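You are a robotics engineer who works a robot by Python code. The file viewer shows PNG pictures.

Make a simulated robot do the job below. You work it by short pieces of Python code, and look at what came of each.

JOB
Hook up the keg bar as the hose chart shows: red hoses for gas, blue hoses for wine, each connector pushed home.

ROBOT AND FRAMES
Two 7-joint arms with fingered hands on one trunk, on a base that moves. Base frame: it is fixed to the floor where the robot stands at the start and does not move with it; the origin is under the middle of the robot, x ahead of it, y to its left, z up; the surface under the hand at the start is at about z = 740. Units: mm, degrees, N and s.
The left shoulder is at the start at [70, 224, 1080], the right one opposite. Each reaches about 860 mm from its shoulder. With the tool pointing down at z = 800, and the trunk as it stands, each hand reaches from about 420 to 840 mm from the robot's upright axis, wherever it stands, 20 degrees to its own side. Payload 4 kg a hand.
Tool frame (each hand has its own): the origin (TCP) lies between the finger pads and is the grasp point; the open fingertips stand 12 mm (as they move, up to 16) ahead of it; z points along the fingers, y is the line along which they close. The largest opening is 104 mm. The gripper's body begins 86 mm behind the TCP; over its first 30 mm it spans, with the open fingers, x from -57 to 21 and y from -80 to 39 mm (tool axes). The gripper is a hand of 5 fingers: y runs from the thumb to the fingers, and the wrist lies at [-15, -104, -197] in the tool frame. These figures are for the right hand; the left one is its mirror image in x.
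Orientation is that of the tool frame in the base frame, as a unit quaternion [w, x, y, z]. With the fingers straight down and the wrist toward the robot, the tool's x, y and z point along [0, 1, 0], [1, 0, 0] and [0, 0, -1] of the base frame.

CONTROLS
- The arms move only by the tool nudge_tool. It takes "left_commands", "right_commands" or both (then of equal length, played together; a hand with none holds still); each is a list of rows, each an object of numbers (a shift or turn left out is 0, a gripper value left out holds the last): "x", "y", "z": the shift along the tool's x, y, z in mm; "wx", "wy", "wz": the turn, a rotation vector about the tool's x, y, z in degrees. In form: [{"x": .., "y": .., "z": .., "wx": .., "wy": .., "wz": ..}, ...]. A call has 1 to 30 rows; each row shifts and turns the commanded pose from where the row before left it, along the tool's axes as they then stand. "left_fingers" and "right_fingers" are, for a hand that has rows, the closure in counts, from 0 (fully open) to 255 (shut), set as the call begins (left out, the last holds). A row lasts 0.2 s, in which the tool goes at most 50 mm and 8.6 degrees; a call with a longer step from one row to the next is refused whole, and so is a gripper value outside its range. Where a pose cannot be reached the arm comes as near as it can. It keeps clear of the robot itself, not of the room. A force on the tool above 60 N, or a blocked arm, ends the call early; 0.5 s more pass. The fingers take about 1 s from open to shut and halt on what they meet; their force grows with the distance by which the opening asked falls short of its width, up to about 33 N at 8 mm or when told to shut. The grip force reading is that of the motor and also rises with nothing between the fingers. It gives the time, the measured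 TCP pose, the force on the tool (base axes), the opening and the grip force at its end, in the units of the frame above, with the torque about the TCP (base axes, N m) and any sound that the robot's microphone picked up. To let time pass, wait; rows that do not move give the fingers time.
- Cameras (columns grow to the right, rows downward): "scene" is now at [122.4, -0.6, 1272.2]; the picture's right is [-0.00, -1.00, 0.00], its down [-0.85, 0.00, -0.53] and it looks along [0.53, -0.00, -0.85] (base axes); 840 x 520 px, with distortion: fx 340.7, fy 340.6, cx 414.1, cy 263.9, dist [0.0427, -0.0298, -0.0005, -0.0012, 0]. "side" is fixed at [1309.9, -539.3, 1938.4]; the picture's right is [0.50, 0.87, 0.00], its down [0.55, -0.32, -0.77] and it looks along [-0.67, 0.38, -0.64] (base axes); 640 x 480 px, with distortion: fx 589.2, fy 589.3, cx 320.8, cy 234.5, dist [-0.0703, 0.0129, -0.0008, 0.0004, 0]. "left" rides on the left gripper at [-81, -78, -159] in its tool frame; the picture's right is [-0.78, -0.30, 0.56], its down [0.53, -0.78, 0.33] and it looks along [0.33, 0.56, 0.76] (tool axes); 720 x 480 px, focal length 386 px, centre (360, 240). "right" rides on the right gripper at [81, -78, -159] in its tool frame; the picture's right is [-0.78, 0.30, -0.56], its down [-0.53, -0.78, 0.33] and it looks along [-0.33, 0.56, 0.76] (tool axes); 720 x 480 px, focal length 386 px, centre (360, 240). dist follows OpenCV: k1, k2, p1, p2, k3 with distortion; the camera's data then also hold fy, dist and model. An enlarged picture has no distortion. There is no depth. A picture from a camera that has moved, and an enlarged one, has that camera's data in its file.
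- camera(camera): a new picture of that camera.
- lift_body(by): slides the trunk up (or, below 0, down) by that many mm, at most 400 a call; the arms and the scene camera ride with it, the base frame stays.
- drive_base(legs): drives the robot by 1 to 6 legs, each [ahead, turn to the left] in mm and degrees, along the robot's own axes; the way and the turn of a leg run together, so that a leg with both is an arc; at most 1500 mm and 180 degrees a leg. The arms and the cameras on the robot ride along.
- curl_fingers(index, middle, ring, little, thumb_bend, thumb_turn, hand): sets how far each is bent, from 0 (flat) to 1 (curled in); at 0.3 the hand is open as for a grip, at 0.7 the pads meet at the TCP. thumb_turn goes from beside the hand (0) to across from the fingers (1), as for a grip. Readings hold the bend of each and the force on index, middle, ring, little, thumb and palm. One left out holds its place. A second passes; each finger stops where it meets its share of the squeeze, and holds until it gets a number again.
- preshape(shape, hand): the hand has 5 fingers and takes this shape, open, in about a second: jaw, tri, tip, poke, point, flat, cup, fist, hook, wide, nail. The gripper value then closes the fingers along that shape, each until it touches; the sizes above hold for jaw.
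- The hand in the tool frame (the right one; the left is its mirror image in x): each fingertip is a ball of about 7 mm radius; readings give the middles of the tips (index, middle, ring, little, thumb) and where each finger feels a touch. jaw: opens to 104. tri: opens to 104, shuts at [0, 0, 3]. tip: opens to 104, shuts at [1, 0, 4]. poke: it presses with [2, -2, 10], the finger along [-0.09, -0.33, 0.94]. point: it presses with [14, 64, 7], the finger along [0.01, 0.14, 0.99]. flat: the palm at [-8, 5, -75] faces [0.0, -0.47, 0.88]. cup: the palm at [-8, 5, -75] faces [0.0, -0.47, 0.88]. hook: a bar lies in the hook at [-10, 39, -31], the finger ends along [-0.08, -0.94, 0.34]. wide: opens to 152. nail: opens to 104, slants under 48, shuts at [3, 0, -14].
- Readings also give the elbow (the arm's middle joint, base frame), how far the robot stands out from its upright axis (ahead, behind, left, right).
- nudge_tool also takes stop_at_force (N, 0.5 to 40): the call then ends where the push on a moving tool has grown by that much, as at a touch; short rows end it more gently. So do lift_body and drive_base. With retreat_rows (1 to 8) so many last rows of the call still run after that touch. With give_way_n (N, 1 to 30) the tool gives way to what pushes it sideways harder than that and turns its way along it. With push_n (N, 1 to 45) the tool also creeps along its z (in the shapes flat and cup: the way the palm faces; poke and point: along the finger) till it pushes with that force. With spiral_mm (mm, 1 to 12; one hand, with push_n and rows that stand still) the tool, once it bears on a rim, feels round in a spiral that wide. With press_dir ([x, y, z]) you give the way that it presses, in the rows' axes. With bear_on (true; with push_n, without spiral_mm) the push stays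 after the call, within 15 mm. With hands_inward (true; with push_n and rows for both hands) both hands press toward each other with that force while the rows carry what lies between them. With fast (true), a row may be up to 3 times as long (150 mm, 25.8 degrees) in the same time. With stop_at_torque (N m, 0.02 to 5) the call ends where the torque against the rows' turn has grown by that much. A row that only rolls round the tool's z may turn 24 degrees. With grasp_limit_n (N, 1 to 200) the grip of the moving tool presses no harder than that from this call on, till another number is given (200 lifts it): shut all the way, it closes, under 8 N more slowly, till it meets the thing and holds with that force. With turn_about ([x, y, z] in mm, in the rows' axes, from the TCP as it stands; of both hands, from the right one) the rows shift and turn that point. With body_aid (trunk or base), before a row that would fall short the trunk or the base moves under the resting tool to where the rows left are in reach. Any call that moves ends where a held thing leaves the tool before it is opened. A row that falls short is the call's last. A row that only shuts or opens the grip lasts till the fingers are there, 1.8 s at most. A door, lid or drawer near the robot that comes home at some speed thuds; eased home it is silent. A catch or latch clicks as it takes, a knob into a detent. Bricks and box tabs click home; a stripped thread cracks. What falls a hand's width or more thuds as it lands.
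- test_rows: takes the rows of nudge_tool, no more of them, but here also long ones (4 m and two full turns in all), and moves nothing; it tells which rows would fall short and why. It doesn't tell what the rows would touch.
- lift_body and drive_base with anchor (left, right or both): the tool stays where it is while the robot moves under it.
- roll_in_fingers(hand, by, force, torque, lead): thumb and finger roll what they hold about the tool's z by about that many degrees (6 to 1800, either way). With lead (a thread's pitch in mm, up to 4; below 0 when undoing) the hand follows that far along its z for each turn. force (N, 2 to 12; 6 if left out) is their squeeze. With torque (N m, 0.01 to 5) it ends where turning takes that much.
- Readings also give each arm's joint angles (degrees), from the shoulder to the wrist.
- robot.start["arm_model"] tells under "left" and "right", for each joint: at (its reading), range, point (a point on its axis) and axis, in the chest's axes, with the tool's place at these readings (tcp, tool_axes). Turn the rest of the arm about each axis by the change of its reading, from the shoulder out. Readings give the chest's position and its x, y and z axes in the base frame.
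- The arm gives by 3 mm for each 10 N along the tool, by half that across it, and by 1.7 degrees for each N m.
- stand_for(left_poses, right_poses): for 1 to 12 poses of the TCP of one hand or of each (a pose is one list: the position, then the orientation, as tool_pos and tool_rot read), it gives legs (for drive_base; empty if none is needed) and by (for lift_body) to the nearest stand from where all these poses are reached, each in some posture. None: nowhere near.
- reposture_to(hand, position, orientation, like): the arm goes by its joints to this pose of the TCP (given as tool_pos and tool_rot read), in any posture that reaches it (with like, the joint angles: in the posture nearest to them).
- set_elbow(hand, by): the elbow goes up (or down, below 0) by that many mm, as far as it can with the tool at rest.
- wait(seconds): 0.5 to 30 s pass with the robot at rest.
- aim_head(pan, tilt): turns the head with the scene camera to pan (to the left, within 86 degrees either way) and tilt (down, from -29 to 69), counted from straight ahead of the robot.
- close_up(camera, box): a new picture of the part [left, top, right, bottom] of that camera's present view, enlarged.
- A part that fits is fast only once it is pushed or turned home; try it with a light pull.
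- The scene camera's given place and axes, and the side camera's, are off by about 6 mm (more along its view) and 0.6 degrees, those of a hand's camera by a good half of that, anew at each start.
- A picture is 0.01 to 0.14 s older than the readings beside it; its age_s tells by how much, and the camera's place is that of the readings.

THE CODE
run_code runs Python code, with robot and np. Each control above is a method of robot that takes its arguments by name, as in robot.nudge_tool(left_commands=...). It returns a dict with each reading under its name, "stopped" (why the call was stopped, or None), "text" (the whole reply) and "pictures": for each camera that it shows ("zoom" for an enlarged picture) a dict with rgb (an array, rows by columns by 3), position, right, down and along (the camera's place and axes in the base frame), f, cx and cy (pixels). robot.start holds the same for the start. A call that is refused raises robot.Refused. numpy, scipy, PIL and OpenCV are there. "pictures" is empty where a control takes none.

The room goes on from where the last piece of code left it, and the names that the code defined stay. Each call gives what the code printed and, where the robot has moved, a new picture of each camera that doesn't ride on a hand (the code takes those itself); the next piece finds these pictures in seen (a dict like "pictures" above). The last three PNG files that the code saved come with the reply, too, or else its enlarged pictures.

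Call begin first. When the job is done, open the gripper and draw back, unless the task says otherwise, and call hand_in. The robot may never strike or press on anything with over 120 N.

Request:
begin()

```text
The code runs in /workdir/runs/start0.
t: 0.0
left_tool_pos: [307.1, 445.6, 1234.8]
left_tool_rot: [0.0, 0.707, 0.707, 0.0]
left_force: [0.0, -0.5, 0.0]
left_torque: [0.02, -0.01, 0.03]
left_finger_gap: 103.6
left_grip_force: 0.0
left_shape: jaw
left_bend: [0.3, 0.3, 0.3, 0.3, 0.3, 0.97]
left_finger forces: [0.0, 0.0, 0.0, 0.1, 0.0, 0.0]
left_fingertips: [[-6.6, 58.2, 3.4], [10.8, 58.7, 3.7], [27.5, 59.9, 0.4], [43.4, 57.6, -19.1], [0.0, -58.4, 1.8]]
left_joint angles: [39.3, 119.4, 8.3, 99.8, 120.8, -94.6, 12.6]
left_elbow: [-18.6, 512.3, 1218.5]
right_tool_pos: [438.1, 53.9, 1274.9]
right_tool_rot: [0.0, 0.707, 0.707, 0.0]
right_force: [0.2, -0.4, -0.5]
right_torque: [0.03, -0.01, -0.04]
right_finger_gap: 103.8
right_grip_force: 0.1
right_shape: jaw
right_bend: [0.3, 0.3, 0.3, 0.3, 0.3, 0.97]
right_finger forces: [0.0, 0.0, 0.0, 0.1, 0.0, 0.0]
right_fingertips: [[5.9, 58.2, 3.4], [-10.4, 59.5, 4.5], [-27.9, 59.1, 0.0], [-42.5, 56.8, -19.0], [0.0, -58.6, 1.8]]
right_joint angles: [129.8, 1.8, -64.5, 72.1, 84.6, -115.1, 69.7]
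right_elbow: [316.1, -217.3, 1298.8]
trunk travel left (down, up): [-575.0, 365.0]
robot x, y, heading: [0.6, -1.6, -0.0]
stands out: [514.0, 270.0, 584.0, 308.0]
chest position: [0.5, 0.2, 1079.7]
chest axes: [[1.0, 0.0, -0.0001], [0.0, 1.0, -0.0002], [0.0001, 0.0002, 1.0]]
head pan, tilt: [-0.1, 57.7]
at 0 s; pictures: scene, side
```

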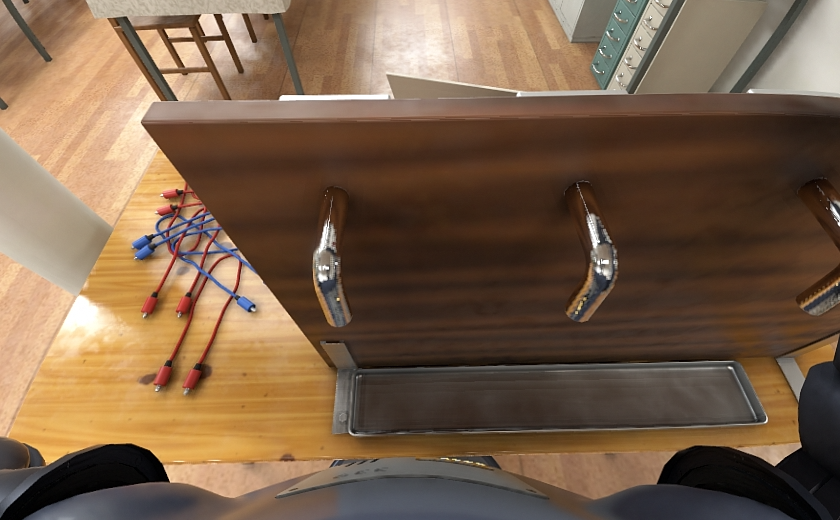

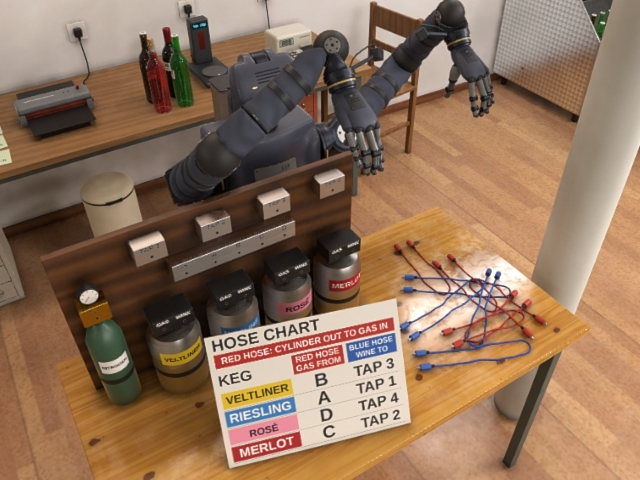

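```python
from PIL import Image
import json
def save(p, name):
    Image.fromarray(np.asarray(p['rgb']).astype(np.uint8)).save(name)
print(robot.start.keys())
print(json.dumps(robot.start['arm_model'], default=str))
r=robot.close_up(camera='side', box=[200,290,420,470]); save(r['pictures']['zoom'],'a.png')
r=robot.close_up(camera='side', box=[60,160,380,400]); save(r['pictures']['zoom'],'b.png')
r=robot.close_up(camera='side', box=[380,220,580,380]); save(r['pictures']['zoom'],'c.png')
print({k:v for k,v in r['pictures']['zoom'].items() if k!='rgb'}, r['pictures']['zoom']['rgb'].shape)
print({k:v for k,v in robot.start['pictures']['side'].items() if k!='rgb'})
```

```text
dict_keys(['stopped', 'text', 't', 'left_tool_pos', 'left_tool_rot', 'left_force', 'left_torque', 'left_finger_gap', 'left_grip_force', 'left_shape', 'left_bend', 'left_finger forces', 'left_fingertips', 'left_joint angles', 'left_elbow', 'right_tool_pos', 'right_tool_rot', 'right_force', 'right_torque', 'right_finger_gap', 'right_grip_force', 'right_shape', 'right_bend', 'right_finger forces', 'right_fingertips', 'right_joint angles', 'right_elbow', 'trunk travel left (down, up)', 'robot x, y, heading', 'stands out', 'chest position', 'chest axes', 'head pan, tilt', 'pictures', 'arm_model'])
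{"left": {"at": [39.32, 119.37, 8.29, 99.81, 120.82, -94.58, 12.63], "range": [[-66.0, 170.0], [-23.0, 147.0], [-147.0, 147.0], [2.0, 144.0], [-164.0, 164.0], [-115.0, 115.0], [-172.0, 172.0]], "point": [[69.9, 154.8, 0.1], [69.9, 224.8, 0.1], [39.1, 311.0, 37.7], [-19.0, 510.9, 139.8], [49.5, 506.2, 214.2], [203.1, 460.2, 351.0], [236.2, 460.2, 307.1]], "axis": [[0.0, -1.0, -0.0002], [0.7735, -0.0001, 0.6338], [0.3108, -0.8714, -0.3795], [0.6581, 0.4854, -0.5756], [-0.7287, 0.2182, -0.6491], [-0.1744, -0.9757, -0.1322], [-0.602, -0.0006, 0.7985]], "slides": [false, false, false, false, false, false, false], "tcp": [307.6, 445.3, 153.8], "tool_axes": [[-0.0002, 1.0, 0.0006], [1.0, 0.0002, 0.0002], [0.0002, 0.0006, -1.0]]}, "right": {"at": [129.84, 1.84, -64.5, 72.06, 84.57, -115.14, 69.67], "range": [[-66.0, 170.0], [-23.0, 147.0], [-147.0, 147.0], [2.0, 144.0], [-164.0, 164.0], [-115.0, 115.0], [-172.0, 172.0]], "point": [[69.9, -155.2, 0.0], [69.9, -225.2, 0.0], [145.8, -228.4, 63.4], [318.0, -217.8, 218.4], [333.7, -139.9, 280.9], [332.7, 39.0, 392.6], [365.8, 39.0, 348.6]], "axis": [[0.0, -1.0, -0.0002], [0.6408, 0.0002, -0.7677], [0.7673, -0.0322, 0.6404], [-0.5889, -0.4304, 0.684], [-0.0049, 0.8482, 0.5296], [0.7488, -0.3479, 0.5641], [0.602, 0.0012, -0.7985]], "slides": [false, false, false, false, false, false, false], "tcp": [437.2, 54.2, 195.4], "tool_axes": [[-0.0003, 1.0, 0.0013], [1.0, 0.0003, 0.0003], [0.0003, 0.0013, -1.0]]}}
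{'position': array([1309.9, -539.3, 1938.4]), 'right': array([0.5  , 0.866, 0.   ]), 'down': array([ 0.553 , -0.3192, -0.7696]), 'along': array([-0.6665,  0.3848, -0.6385]), 'f': 1736.4, 'cx': -155.9, 'cy': 43.0, 'age_s': 0.041} (480, 640, 3)
{'position': array([1309.9, -539.3, 1938.4]), 'right': array([0.5  , 0.866, 0.   ]), 'down': array([ 0.553 , -0.3192, -0.7696]), 'along': array([-0.6665,  0.3848, -0.6385]), 'f': 589.2, 'cx': 320.8, 'cy': 234.5, 'fy': 589.3, 'dist': array([-0.0703,  0.0129, -0.0008,  0.0004,  0.    ]), 'model': 'radial', 'age_s': 0.041}
at 0 s; pictures: a.png, b.png, c.png
```

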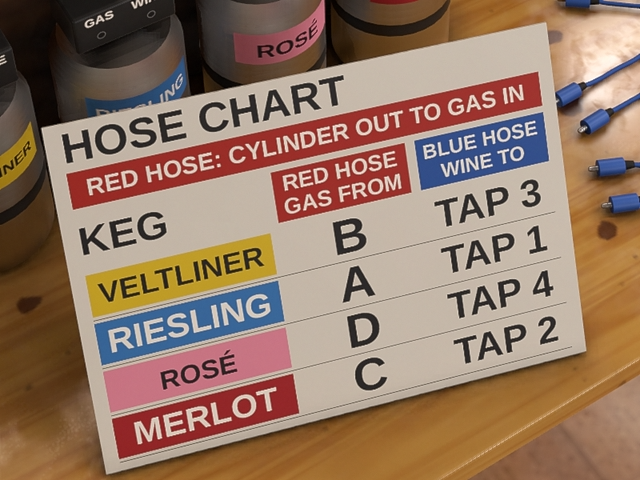

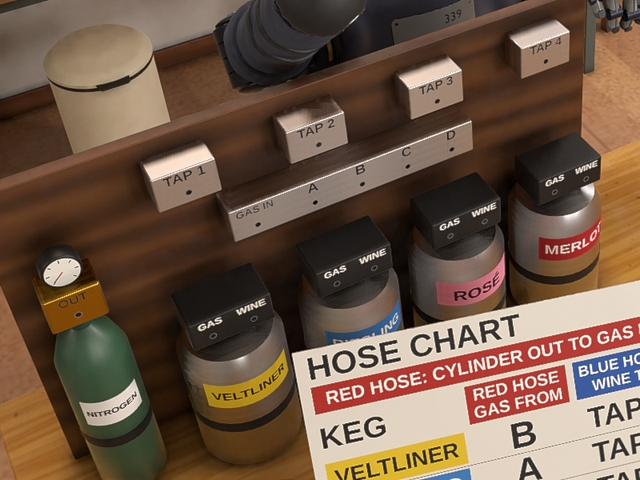

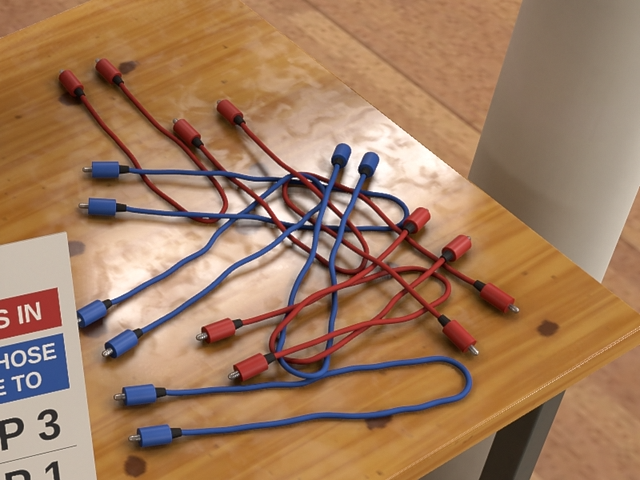

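```python
import cv2, time
from scipy.spatial.transform import Rotation as Rot
def ray(p,u,v):
    if 'dist' in p and p['dist'] is not None:
        K=np.array([[p['f'],0,p['cx']],[0,p.get('fy',p['f']),p['cy']],[0,0,1]],float)
        xy=cv2.undistortPoints(np.array([[[u,v]]],float),K,np.array(p['dist'],float))[0,0]
    else:
        xy=((u-p['cx'])/p['f'],(v-p['cy'])/p['f'])
    d=np.array(p['right'])*xy[0]+np.array(p['down'])*xy[1]+np.array(p['along'])
    return np.array(p['position'],float), d/np.linalg.norm(d)
def onz(p,u,v,z):
    o,d=ray(p,u,v); return o+d*(z-o[2])/d[2]
def onx(p,u,v,x):
    o,d=ray(p,u,v); return o+d*(x-o[0])/d[0]
def proj(p,P):
    q=np.array(P,float)-np.array(p['position'])
    c=np.array([q@np.array(p['right']),q@np.array(p['down']),q@np.array(p['along'])])
    x,y=c[0]/c[2],c[1]/c[2]
    if 'dist' in p and p['dist'] is not None:
        k1,k2,p1,p2,k3=p['dist']; r2=x*x+y*y; f=1+k1*r2+k2*r2*r2+k3*r2**3
        x,y=x*f+2*p1*x*y+p2*(r2+2*x*x), y*f+p1*(r2+2*y*y)+2*p2*x*y
    return np.array([p['f']*x+p['cx'],p.get('fy',p['f'])*y+p['cy']])
def tri(obs):
    A=np.zeros((3,3));b=np.zeros(3);rs=[]
    for p,u,v in obs:
        o,d=ray(p,u,v);M=np.eye(3)-np.outer(d,d);A+=M;b+=M@o;rs.append((o,M))
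    X=np.linalg.solve(A,b)
    return X,[float(np.linalg.norm(M@(X-o))) for o,M in rs]
np.set_printoptions(precision=1,suppress=True)
side0=robot.start['pictures']['side']; sc0=robot.start['pictures']['scene']
for n,(u,v) in dict(c1=(441,208),c2=(589,327),c3=(290,479),c4=(42,310),c5=(90,470)).items(): print(n,onz(side0,u,v,740))
print('pillar foot', onz(side0,517,420,0), onz(side0,495,400,0))
print('scene edge',onz(sc0,10,440,740),onz(sc0,200,462,740),onz(sc0,750,446,740),onz(sc0,155,155,740))
print('board top corner', tri([(sc0,150,102),(side0,352,152)]))
r=robot.lift_body(by=250)
print(r['text'])
pics={}
for nm,(pan,tilt) in dict(l=(70,45),r=(-70,45),f=(0,45)).items():
    r=robot.aim_head(pan=pan,tilt=tilt)
    p=robot.camera(camera='scene')['pictures']['scene']; pics[nm]=p; save(p,nm+'.png')
```

```text
c1 [140.6 604.6 740. ]
c2 [763.8 616.5 740. ]
c3 [ 736.3 -284.4  740. ]
c4 [ -44.4 -659.2  740. ]
c5 [ 504.5 -656.2  740. ]
pillar foot [607.  721.6   0. ] [496.6 711.2   0. ]
scene edge [166.  565.7 740. ] [145.6 284.7 740. ] [ 160.5 -464.   740. ] [750.2 584.1 740. ]
board top corner (array([ 283.5,  136.4, 1173.6]), [7.187979447915039, 7.187979447915061])
t: 3.5
left_tool_pos: [307.2, 446.1, 1482.2]
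left_tool_rot: [0.0, 0.707, 0.707, 0.0]
left_force: [-0.1, 0.3, 0.3]
left_torque: [-0.04, 0.0, 0.02]
left_finger_gap: 103.6
left_grip_force: 0.0
left_shape: jaw
left_bend: [0.3, 0.3, 0.3, 0.3, 0.3, 0.97]
left_finger forces: [0.0, 0.1, 0.0, 0.1, 0.0, 0.1]
left_fingertips: [[-6.6, 58.2, 3.4], [10.8, 58.7, 3.7], [27.5, 59.9, 0.4], [43.4, 57.6, -19.1], [0.0, -58.4, 1.8]]
left_joint angles: [38.9, 119.5, 8.7, 99.4, 120.9, -94.7, 12.5]
left_elbow: [-19.3, 509.8, 1471.2]
right_tool_pos: [438.7, 54.2, 1523.3]
right_tool_rot: [0.0, 0.707, 0.707, 0.0]
right_force: [-0.4, 0.4, 0.3]
right_torque: [-0.01, 0.03, -0.03]
right_finger_gap: 103.8
right_grip_force: 0.1
right_shape: jaw
right_bend: [0.3, 0.3, 0.3, 0.3, 0.3, 0.97]
right_finger forces: [0.1, 0.0, 0.0, 0.1, 0.1, 0.0]
right_fingertips: [[5.9, 58.2, 3.4], [-10.4, 59.5, 4.5], [-27.9, 59.1, 0.0], [-42.5, 56.8, -19.0], [0.0, -58.6, 1.8]]
right_joint angles: [130.0, 1.8, -64.6, 71.8, 84.7, -115.1, 69.5]
right_elbow: [319.3, -217.4, 1547.5]
trunk travel left (down, up): [-825.0, 115.0]
robot x, y, heading: [0.6, -1.6, -0.0]
stands out: [514.0, 270.0, 584.0, 308.0]
chest position: [1.2, -0.0, 1328.4]
chest axes: [[1.0, 0.0, -0.0003], [0.0, 1.0, -0.0003], [0.0003, 0.0003, 1.0]]
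head pan, tilt: [-0.1, 57.7]
at 10 s; pictures: scene, side, l.png, r.png, f.png
```

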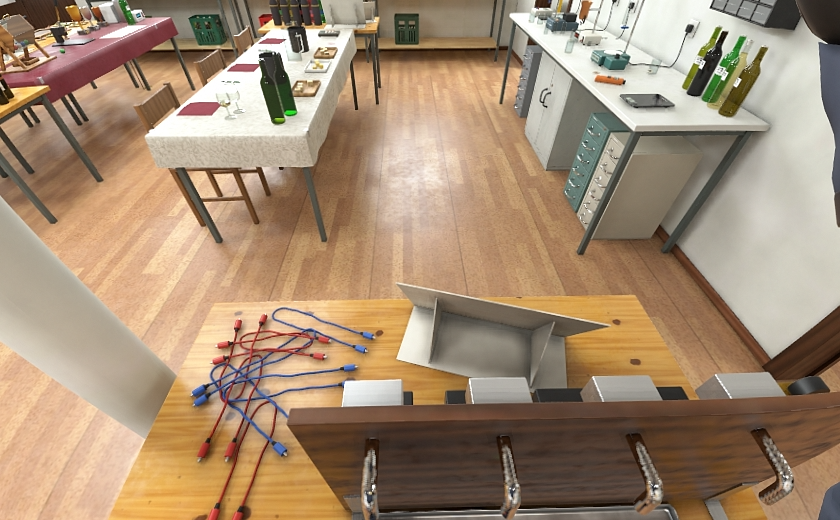

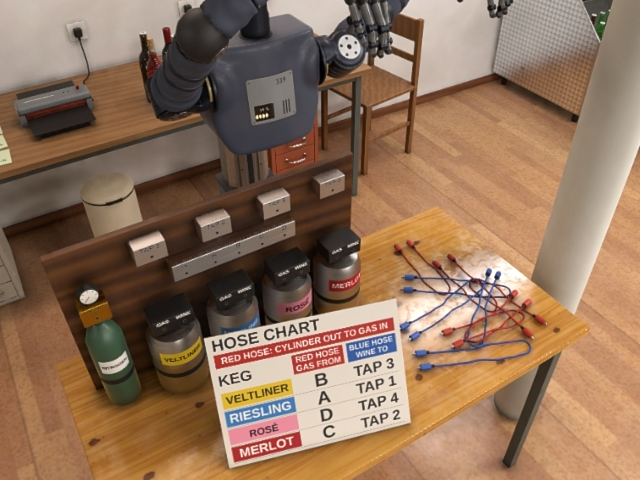

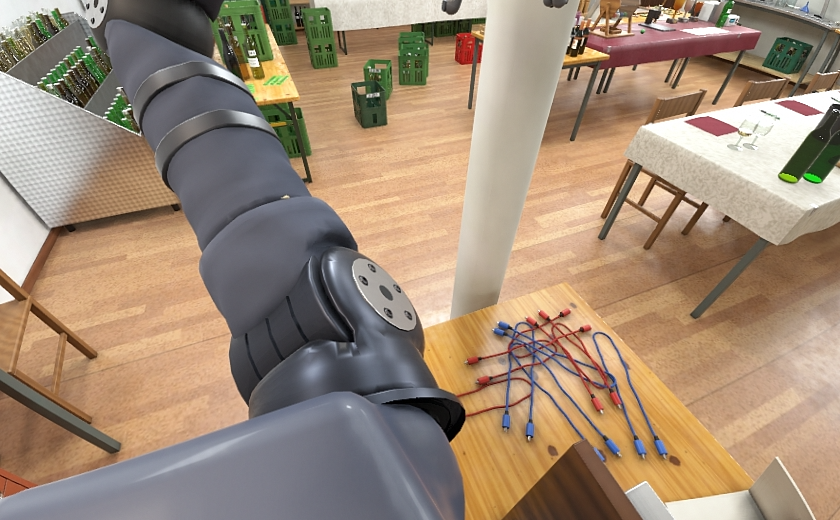

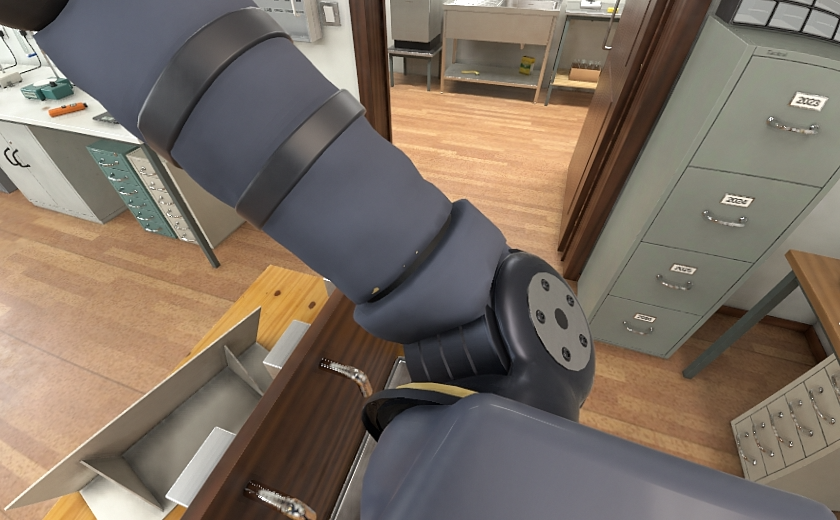

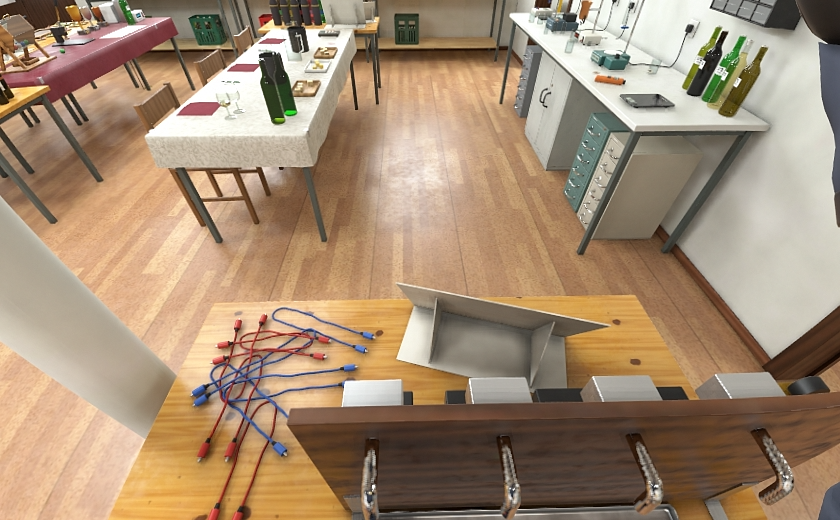

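```python
def topdown(p,z,x0,x1,y0,y1,res):
    xs=np.arange(x1,x0,-res); ys=np.arange(y1,y0,-res)
    X,Y=np.meshgrid(xs,ys,indexing='ij')
    q=np.stack([X,Y,np.full_like(X,z,dtype=float)],-1)-np.array(p['position'])
    cz=q@np.array(p['along']); x=(q@np.array(p['right']))/cz; y=(q@np.array(p['down']))/cz
    ok=(cz>0)&(x*x+y*y<2.4)
    if p.get('dist') is not None:
        k1,k2,p1,p2,k3=p['dist']; r2=x*x+y*y; f=1+k1*r2+k2*r2*r2+k3*r2**3
        x,y=x*f+2*p1*x*y+p2*(r2+2*x*x), y*f+p1*(r2+2*y*y)+2*p2*x*y
    u=(p['f']*x+p['cx']).astype(np.float32); v=(p.get('fy',p['f'])*y+p['cy']).astype(np.float32)
    u[~ok]=-10
    return cv2.remap(np.asarray(p['rgb']).astype(np.uint8),u,v,cv2.INTER_CUBIC)
def grid(im,x0,x1,y0,y1,res,step):
    im=im.copy()
    for x in np.arange(np.ceil(x0/step)*step,x1,step):
        r=int((x1-x)/res); cv2.line(im,(0,r),(im.shape[1],r),(0,255,255),1); cv2.putText(im,str(int(x)),(2,r-2),0,0.4,(255,255,0),1)
    for y in np.arange(np.ceil(y0/step)*step,y1,step):
        c=int((y1-y)/res); cv2.line(im,(c,0),(c,im.shape[0]),(0,255,255),1); cv2.putText(im,str(int(y)),(c+2,12),0,0.4,(255,255,0),1)
    return im
for nm,p in [('l',pics['l']),('f',pics['f']),('s',seen['side'])]:
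    a=(-1500,2500,-1500,3000,5)
    Image.fromarray(grid(topdown(p,0,*a),*a,500)).save('td_'+nm+'.png')
pf=pics['f'];pl=pics['l']
print(onz(pf,218,242,0),onz(pf,325,241,0),onz(pf,580,253,0),onz(pf,665,253,0),onz(pf,770,385,0))
print(onz(pf,150,165,600),onz(pf,310,168,600))
print(onz(pf,216,303,740),onz(pf,635,295,740))
print(onz(pl,600,238,0),onz(pl,693,316,0),onz(pl,115,448,0),onz(pl,93,355,0),onz(pl,180,207,0),onz(pl,70,230,0),onz(pl,310,182,0))
```

```text
code3:11: RuntimeWarning: overflow encountered in cast
  u=(p['f']*x+p['cx']).astype(np.float32); v=(p.get('fy',p['f'])*y+p['cy']).astype(np.float32)
[1883.9 1318.9    0. ] [1896.5  606.2    0. ] [ 1776.  -1088.8     0. ] [ 1775.  -1637.4     0. ] [  869.7 -1673.3     0. ]
[1824.1 1412.3  600. ] [1803.4  557.2  600. ]
[771.7 581.  740. ] [ 801.9 -665.6  740. ]
[1890.  1322.8    0. ] [1904.4  620.3    0. ] [-911.4  941.1    0. ] [-1110.4  1470.2     0. ] [-837.  2698.2    0. ] [-1526.8  2660.6     0. ] [ 125.6 2730.     0. ]
at 10 s; pictures: td_l.png, td_f.png, td_s.png
```

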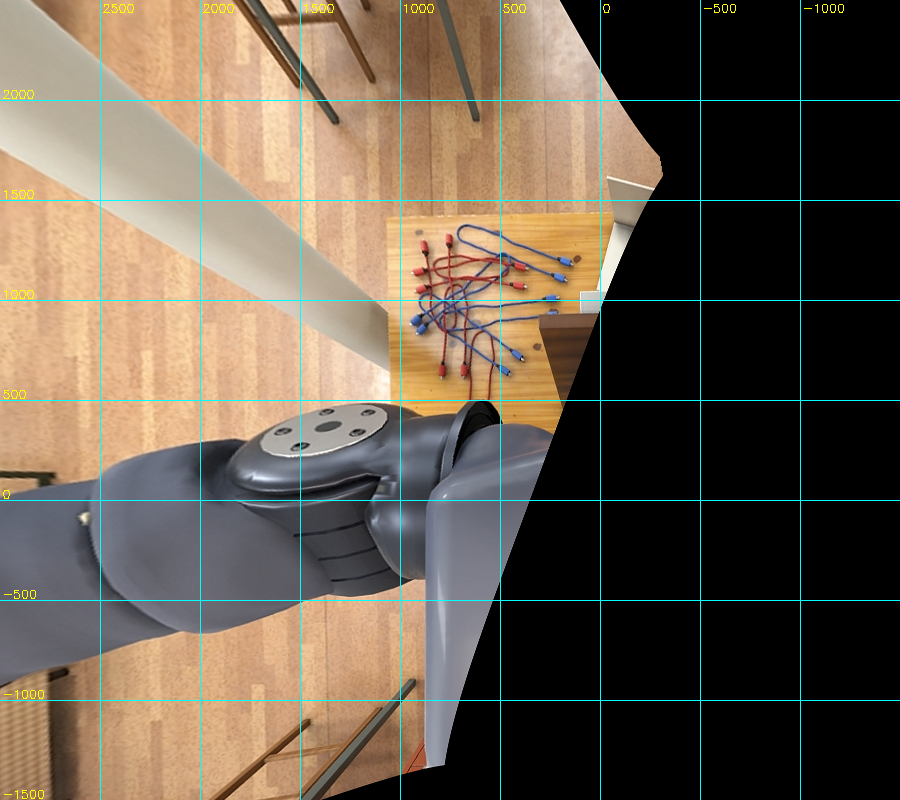

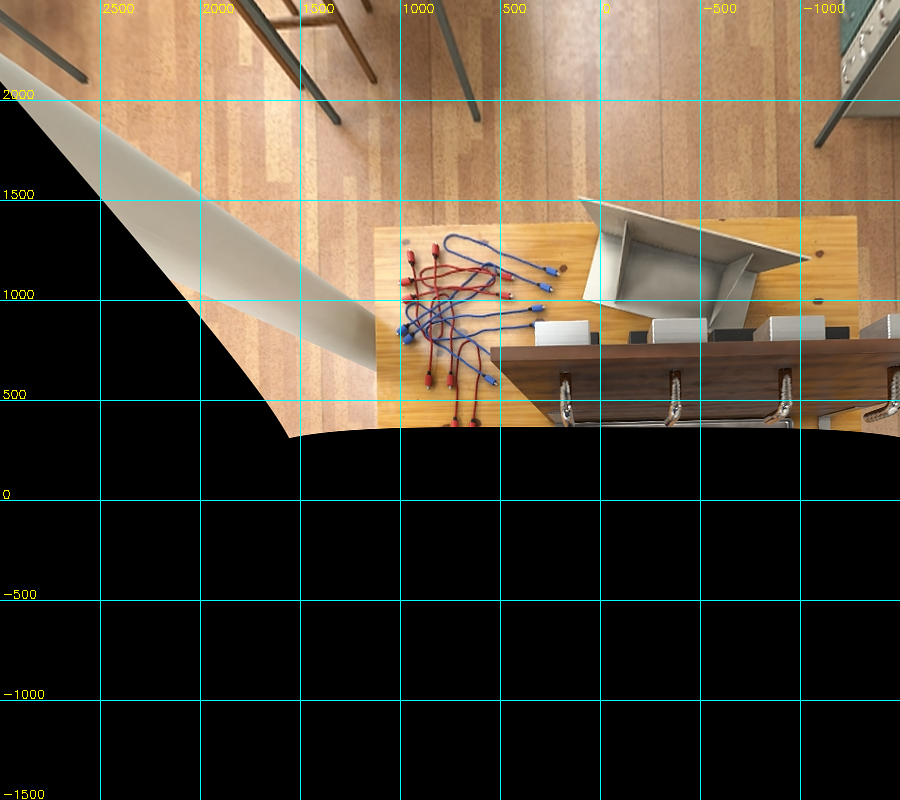

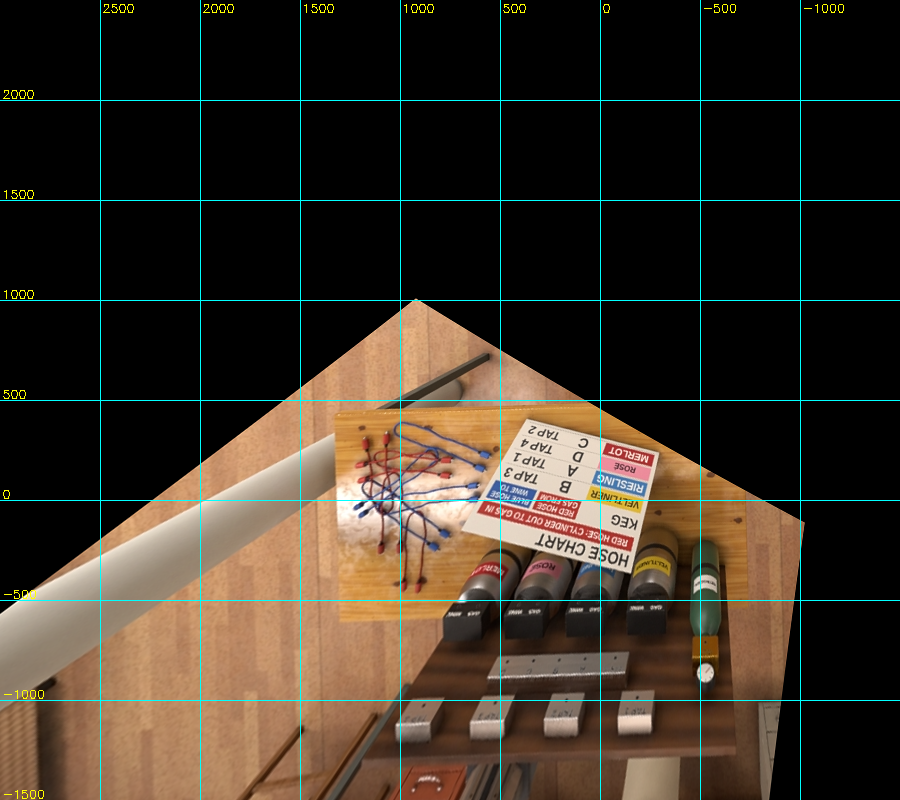

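```python
s=seen['side']
for z in (300,400,500,600): print(z,onz(s,108,188,z))
print('desk edge',onz(s,0,180,740),onz(s,200,118,740),onz(s,370,68,740))
print('desk leg',onz(s,355,195,0),'chair',onz(s,408,152,0),onz(s,365,175,0))
r=robot.close_up(camera='side', box=[0,60,420,300]); save(r['pictures']['zoom'],'a.png')
r=robot.aim_head(pan=0,tilt=55)
r=robot.close_up(camera='scene', box=[140,200,420,480]); save(r['pictures']['zoom'],'b.png'); z0=r['pictures']['zoom']
p=robot.camera(camera='left')['pictures']['left']; save(p,'c.png')
```

```text
300 [-1224.3  -271.6   300. ]
400 [-1069.6  -288.    400. ]
500 [-914.9 -304.3  500. ]
600 [-760.3 -320.6  600. ]
desk edge [-800.9 -681.3  740. ] [-860.7  126.3  740. ] [-920.8 1025.1  740. ]
desk leg [-918.   968.4   -0. ] chair [-1137.9  1499.8     0. ] [-1057.5  1127.2    -0. ]
at 11 s; pictures: scene, side, a.png, b.png, c.png
```

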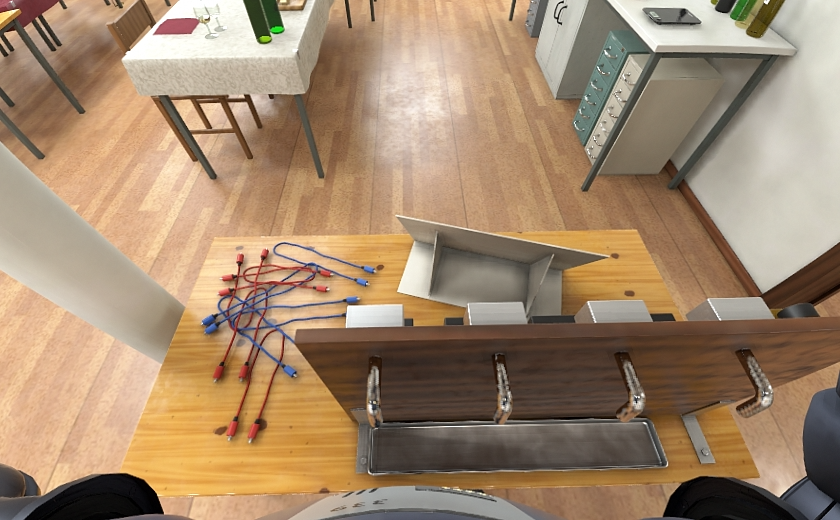

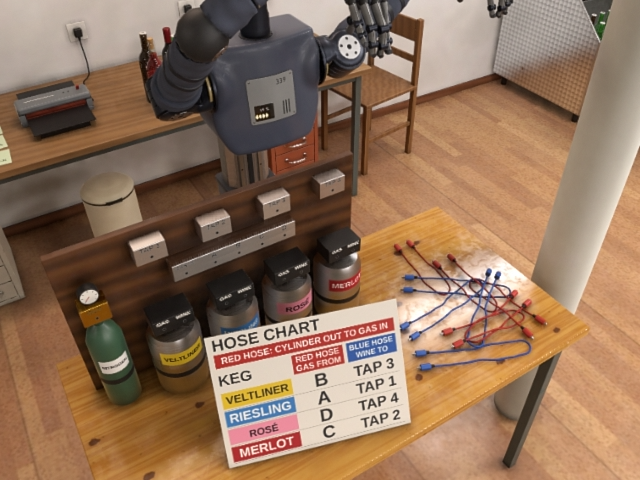

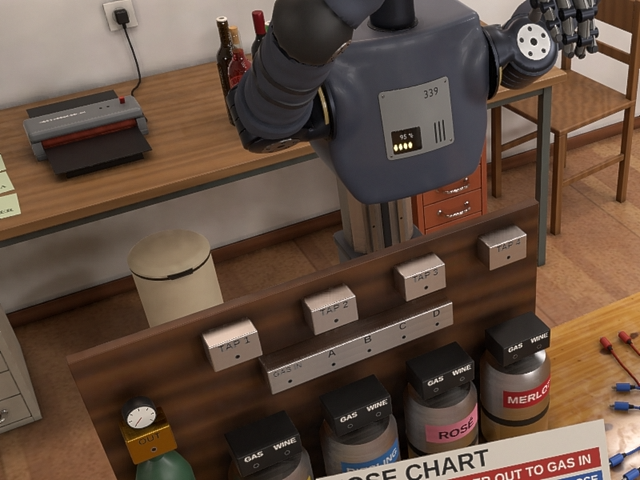

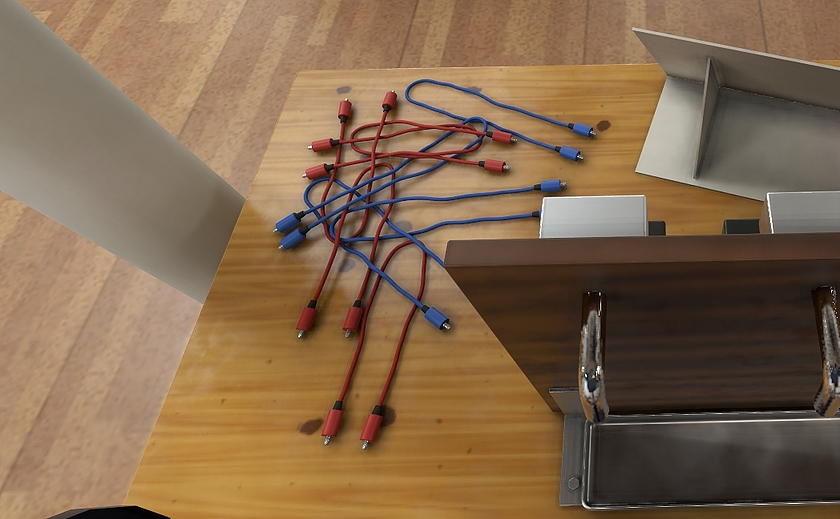

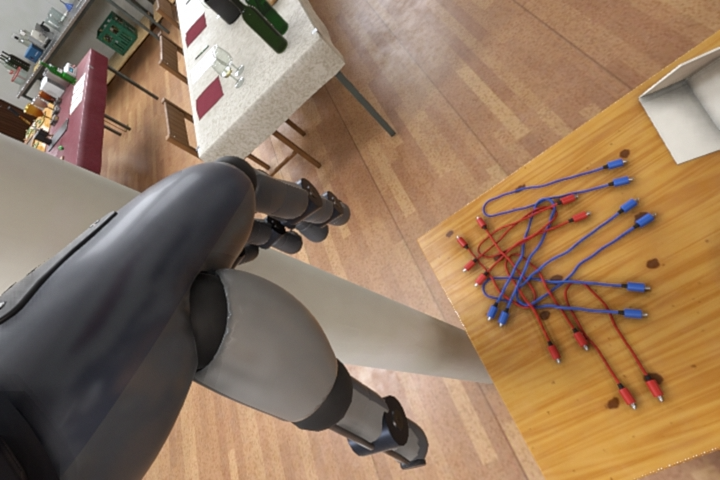

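```python
def st(r,h=None):
    ks=['t','stopped','robot x, y, heading','stands out','chest position']
    for hh in ([h] if h else ['left','right']):
        ks+=[hh+'_'+k for k in ['tool_pos','tool_rot','force','finger_gap','joint angles','elbow']]
    for k in ks:
        if k in r: print(k,':',r[k] if not isinstance(r[k],np.ndarray) else r[k].tolist())
r=robot.drive_base(legs=[[-330,0]]); st(r)
r=robot.aim_head(pan=0,tilt=60)
```

```text
t : 12.9
stopped : None
robot x, y, heading : [-331.6, 2.0, -0.4]
stands out : [508.0, 270.0, 584.0, 308.0]
chest position : [-336.4, 0.5, 1327.6]
left_tool_pos : [-27.4, 444.6, 1484.9]
left_tool_rot : [0.002, 0.708, 0.706, 0.001]
left_force : [-0.7, -0.1, 0.4]
left_finger_gap : 103.6
left_joint angles : [38.9, 119.5, 8.7, 99.4, 120.9, -94.6, 12.5]
left_elbow : [-349.2, 509.5, 1471.8]
right_tool_pos : [100.2, 53.2, 1526.8]
right_tool_rot : [0.002, 0.708, 0.707, 0.002]
right_force : [0.2, 0.8, 0.7]
right_finger_gap : 103.8
right_joint angles : [130.1, 1.8, -64.6, 71.7, 84.6, -115.1, 69.5]
right_elbow : [-14.6, -217.5, 1547.0]
at 14 s; pictures: scene, side
```

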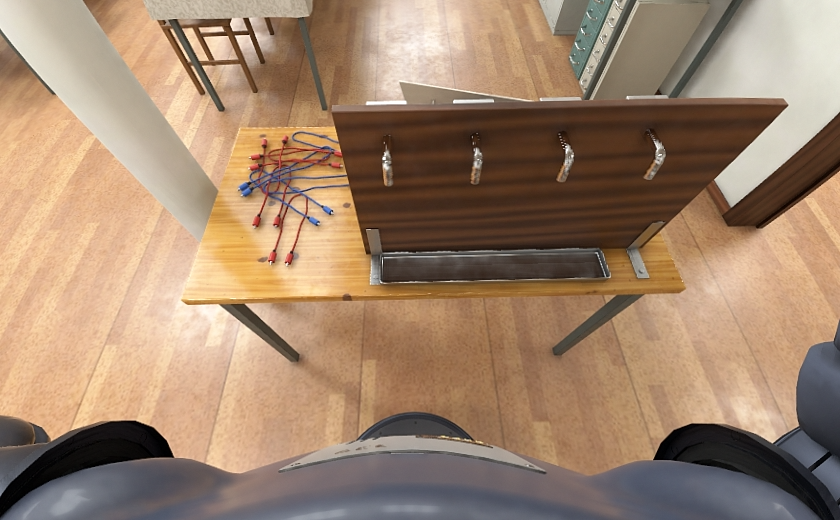

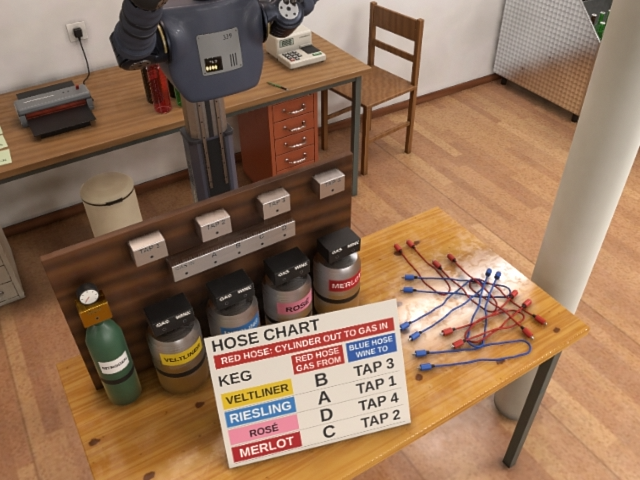

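```python
r=robot.drive_base(legs=[[0,90]]); st(r)
r=robot.aim_head(pan=0,tilt=45)
```

```text
t : 18.3
stopped : None
robot x, y, heading : [-331.3, -2.0, 89.5]
stands out : [514.0, 270.0, 583.0, 308.0]
chest position : [-331.2, -0.1, 1327.2]
left_tool_pos : [-773.8, 311.1, 1484.4]
left_tool_rot : [0.0, 0.005, 1.0, 0.001]
left_force : [-1.0, 1.0, -0.1]
left_finger_gap : 103.6
left_joint angles : [38.8, 119.6, 8.8, 99.3, 121.0, -94.7, 12.5]
left_elbow : [-842.7, -17.0, 1470.2]
right_tool_pos : [-381.3, 438.0, 1524.7]
right_tool_rot : [-0.001, 0.005, 1.0, 0.0]
right_force : [-0.4, 0.0, -0.4]
right_finger_gap : 103.8
right_joint angles : [130.1, 1.8, -64.5, 71.7, 84.7, -115.2, 69.5]
right_elbow : [-109.3, 313.2, 1546.6]
at 20 s; pictures: scene, side
```

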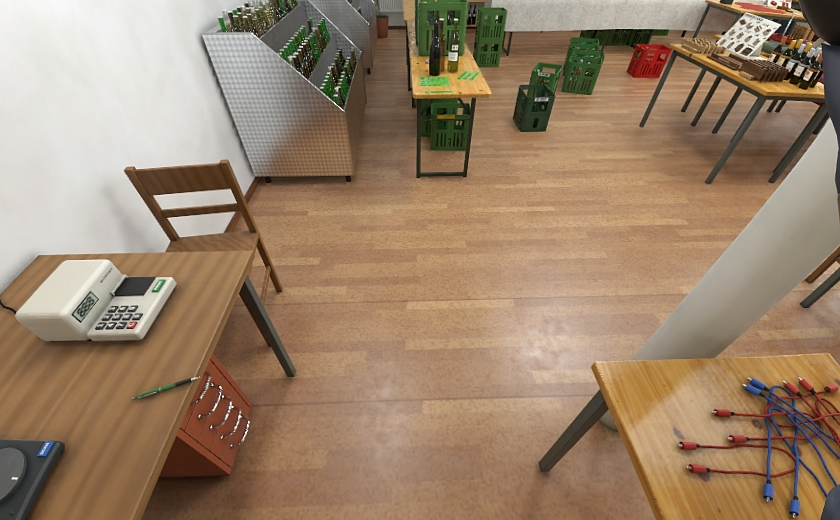

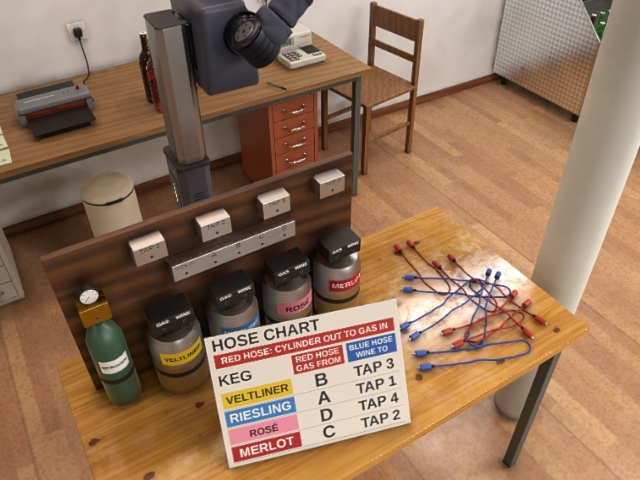

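```python
r=robot.drive_base(legs=[[1450,0],[0,-90]]); st(r)
```

```text
t : 30.3
stopped : None
robot x, y, heading : [-318.5, 1438.9, 0.5]
stands out : [513.0, 270.0, 583.0, 308.0]
chest position : [-318.9, 1442.8, 1328.0]
left_tool_pos : [-14.2, 1891.0, 1484.6]
left_tool_rot : [0.0, 0.704, 0.71, 0.0]
left_force : [0.0, 0.1, 0.1]
left_finger_gap : 103.6
left_joint angles : [38.9, 119.5, 8.7, 99.3, 120.9, -94.8, 12.4]
left_elbow : [-339.2, 1953.8, 1469.4]
right_tool_pos : [117.8, 1500.5, 1524.5]
right_tool_rot : [-0.001, 0.704, 0.71, 0.0]
right_force : [0.6, -0.7, 0.8]
right_finger_gap : 103.8
right_joint angles : [130.0, 1.9, -64.4, 71.9, 84.7, -115.2, 69.6]
right_elbow : [1.1, 1226.3, 1547.6]
at 30 s; pictures: scene, side
```

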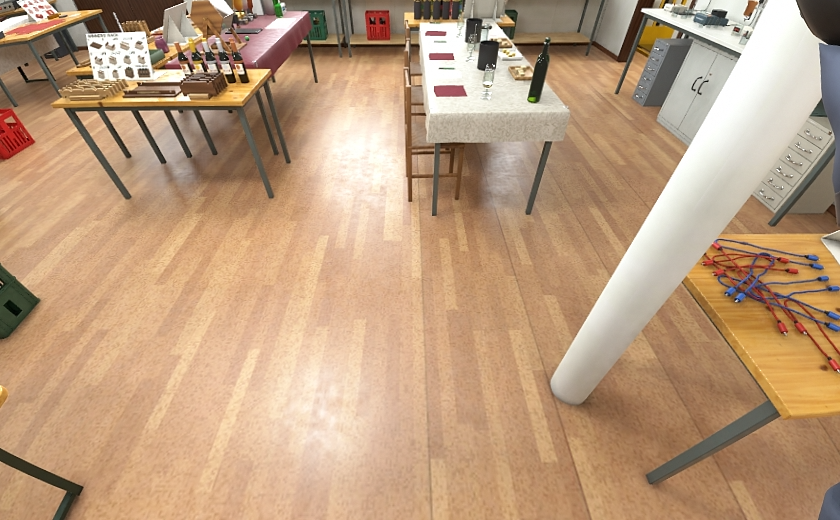

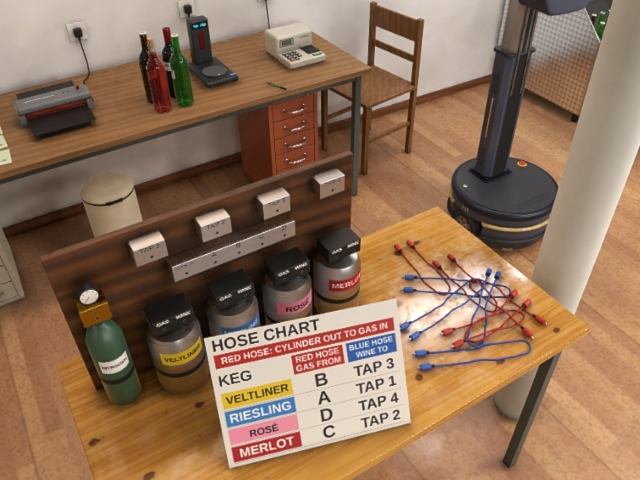

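```python
p=seen['scene']; print('pillar',onz(p,570,392,0))
r=robot.drive_base(legs=[[800,0],[770,0],[0,-90]]); st(r)
```

```text
pillar [526.4 730.5   0. ]
t : 42.4
stopped : None
robot x, y, heading : [1269.4, 1449.4, -89.4]
stands out : [513.0, 270.0, 584.0, 308.0]
chest position : [1270.5, 1450.8, 1328.4]
left_tool_pos : [1719.7, 1147.0, 1483.3]
left_tool_rot : [0.0, 1.0, 0.005, 0.0]
left_force : [0.4, -0.3, -0.3]
left_finger_gap : 103.6
left_joint angles : [38.9, 119.4, 8.7, 99.3, 120.9, -94.8, 12.4]
left_elbow : [1779.2, 1474.9, 1469.3]
right_tool_pos : [1328.4, 1012.6, 1525.0]
right_tool_rot : [-0.001, 1.0, 0.005, 0.0]
right_force : [0.1, 0.6, 1.0]
right_finger_gap : 103.8
right_joint angles : [129.9, 1.9, -64.5, 72.0, 84.6, -115.2, 69.6]
right_elbow : [1055.9, 1128.8, 1545.0]
at 42 s; pictures: scene, side
```

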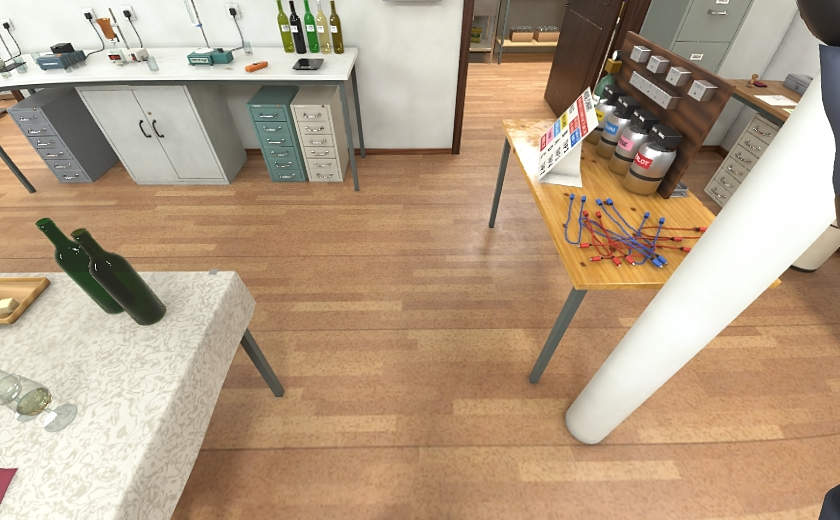

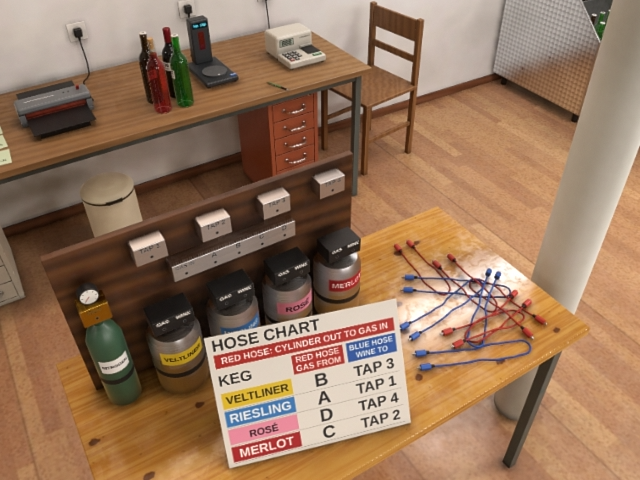

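```python
r=robot.drive_base(legs=[[1500,0],[0,-90.6]]); st(r)
r=robot.aim_head(pan=0,tilt=35)
```

```text
t : 54.2
stopped : None
robot x, y, heading : [1278.8, -44.6, -179.4]
stands out : [513.0, 270.0, 584.0, 308.0]
chest position : [1280.4, -46.1, 1327.5]
left_tool_pos : [975.7, -497.8, 1483.7]
left_tool_rot : [0.0, 0.711, -0.703, 0.0]
left_force : [-0.2, -0.1, -0.5]
left_finger_gap : 103.6
left_joint angles : [38.8, 119.5, 8.9, 99.2, 120.9, -94.8, 12.4]
left_elbow : [1304.1, -555.0, 1468.4]
right_tool_pos : [843.8, -104.8, 1525.3]
right_tool_rot : [0.0, 0.711, -0.704, 0.0]
right_force : [-0.3, 0.5, -0.5]
right_finger_gap : 103.8
right_joint angles : [130.0, 1.9, -64.4, 71.9, 84.6, -115.3, 69.5]
right_elbow : [961.4, 167.6, 1546.2]
at 55 s; pictures: scene, side
```

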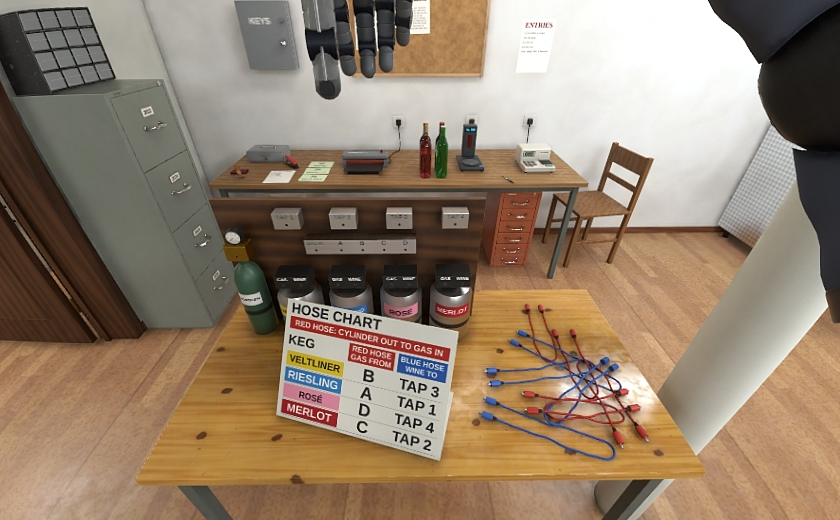

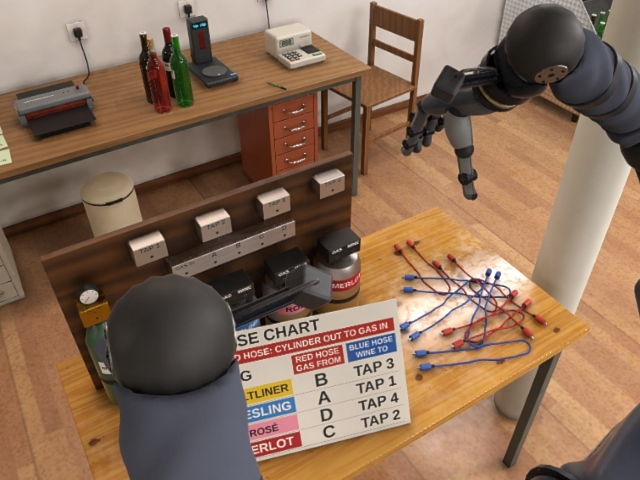

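```python
Z={}
def zoom(cam,box,name=None,key=None):
    p=robot.close_up(camera=cam,box=[float(b) for b in box])['pictures']['zoom']
    if name: save(p,name)
    if key: Z[key]=p
    return p
zoom('scene',[205,185,365,305],'a.png','A1')
zoom('scene',[335,185,495,305],'b.png','A2')
zoom('scene',[460,295,680,470],'c.png','A3')
Z['A0']=seen['scene']
print({k:v for k,v in Z['A1'].items() if k!='rgb'})
```

```text
{'position': array([1137.2,  -48.2, 1553.6]), 'right': array([-0.,  1.,  0.]), 'down': array([ 0.6,  0. , -0.8]), 'along': array([-0.8, -0. , -0.6]), 'f': 1478.7, 'cx': 973.6, 'cy': 341.1, 'age_s': 0.022}
at 55 s; pictures: a.png, b.png, c.png
```

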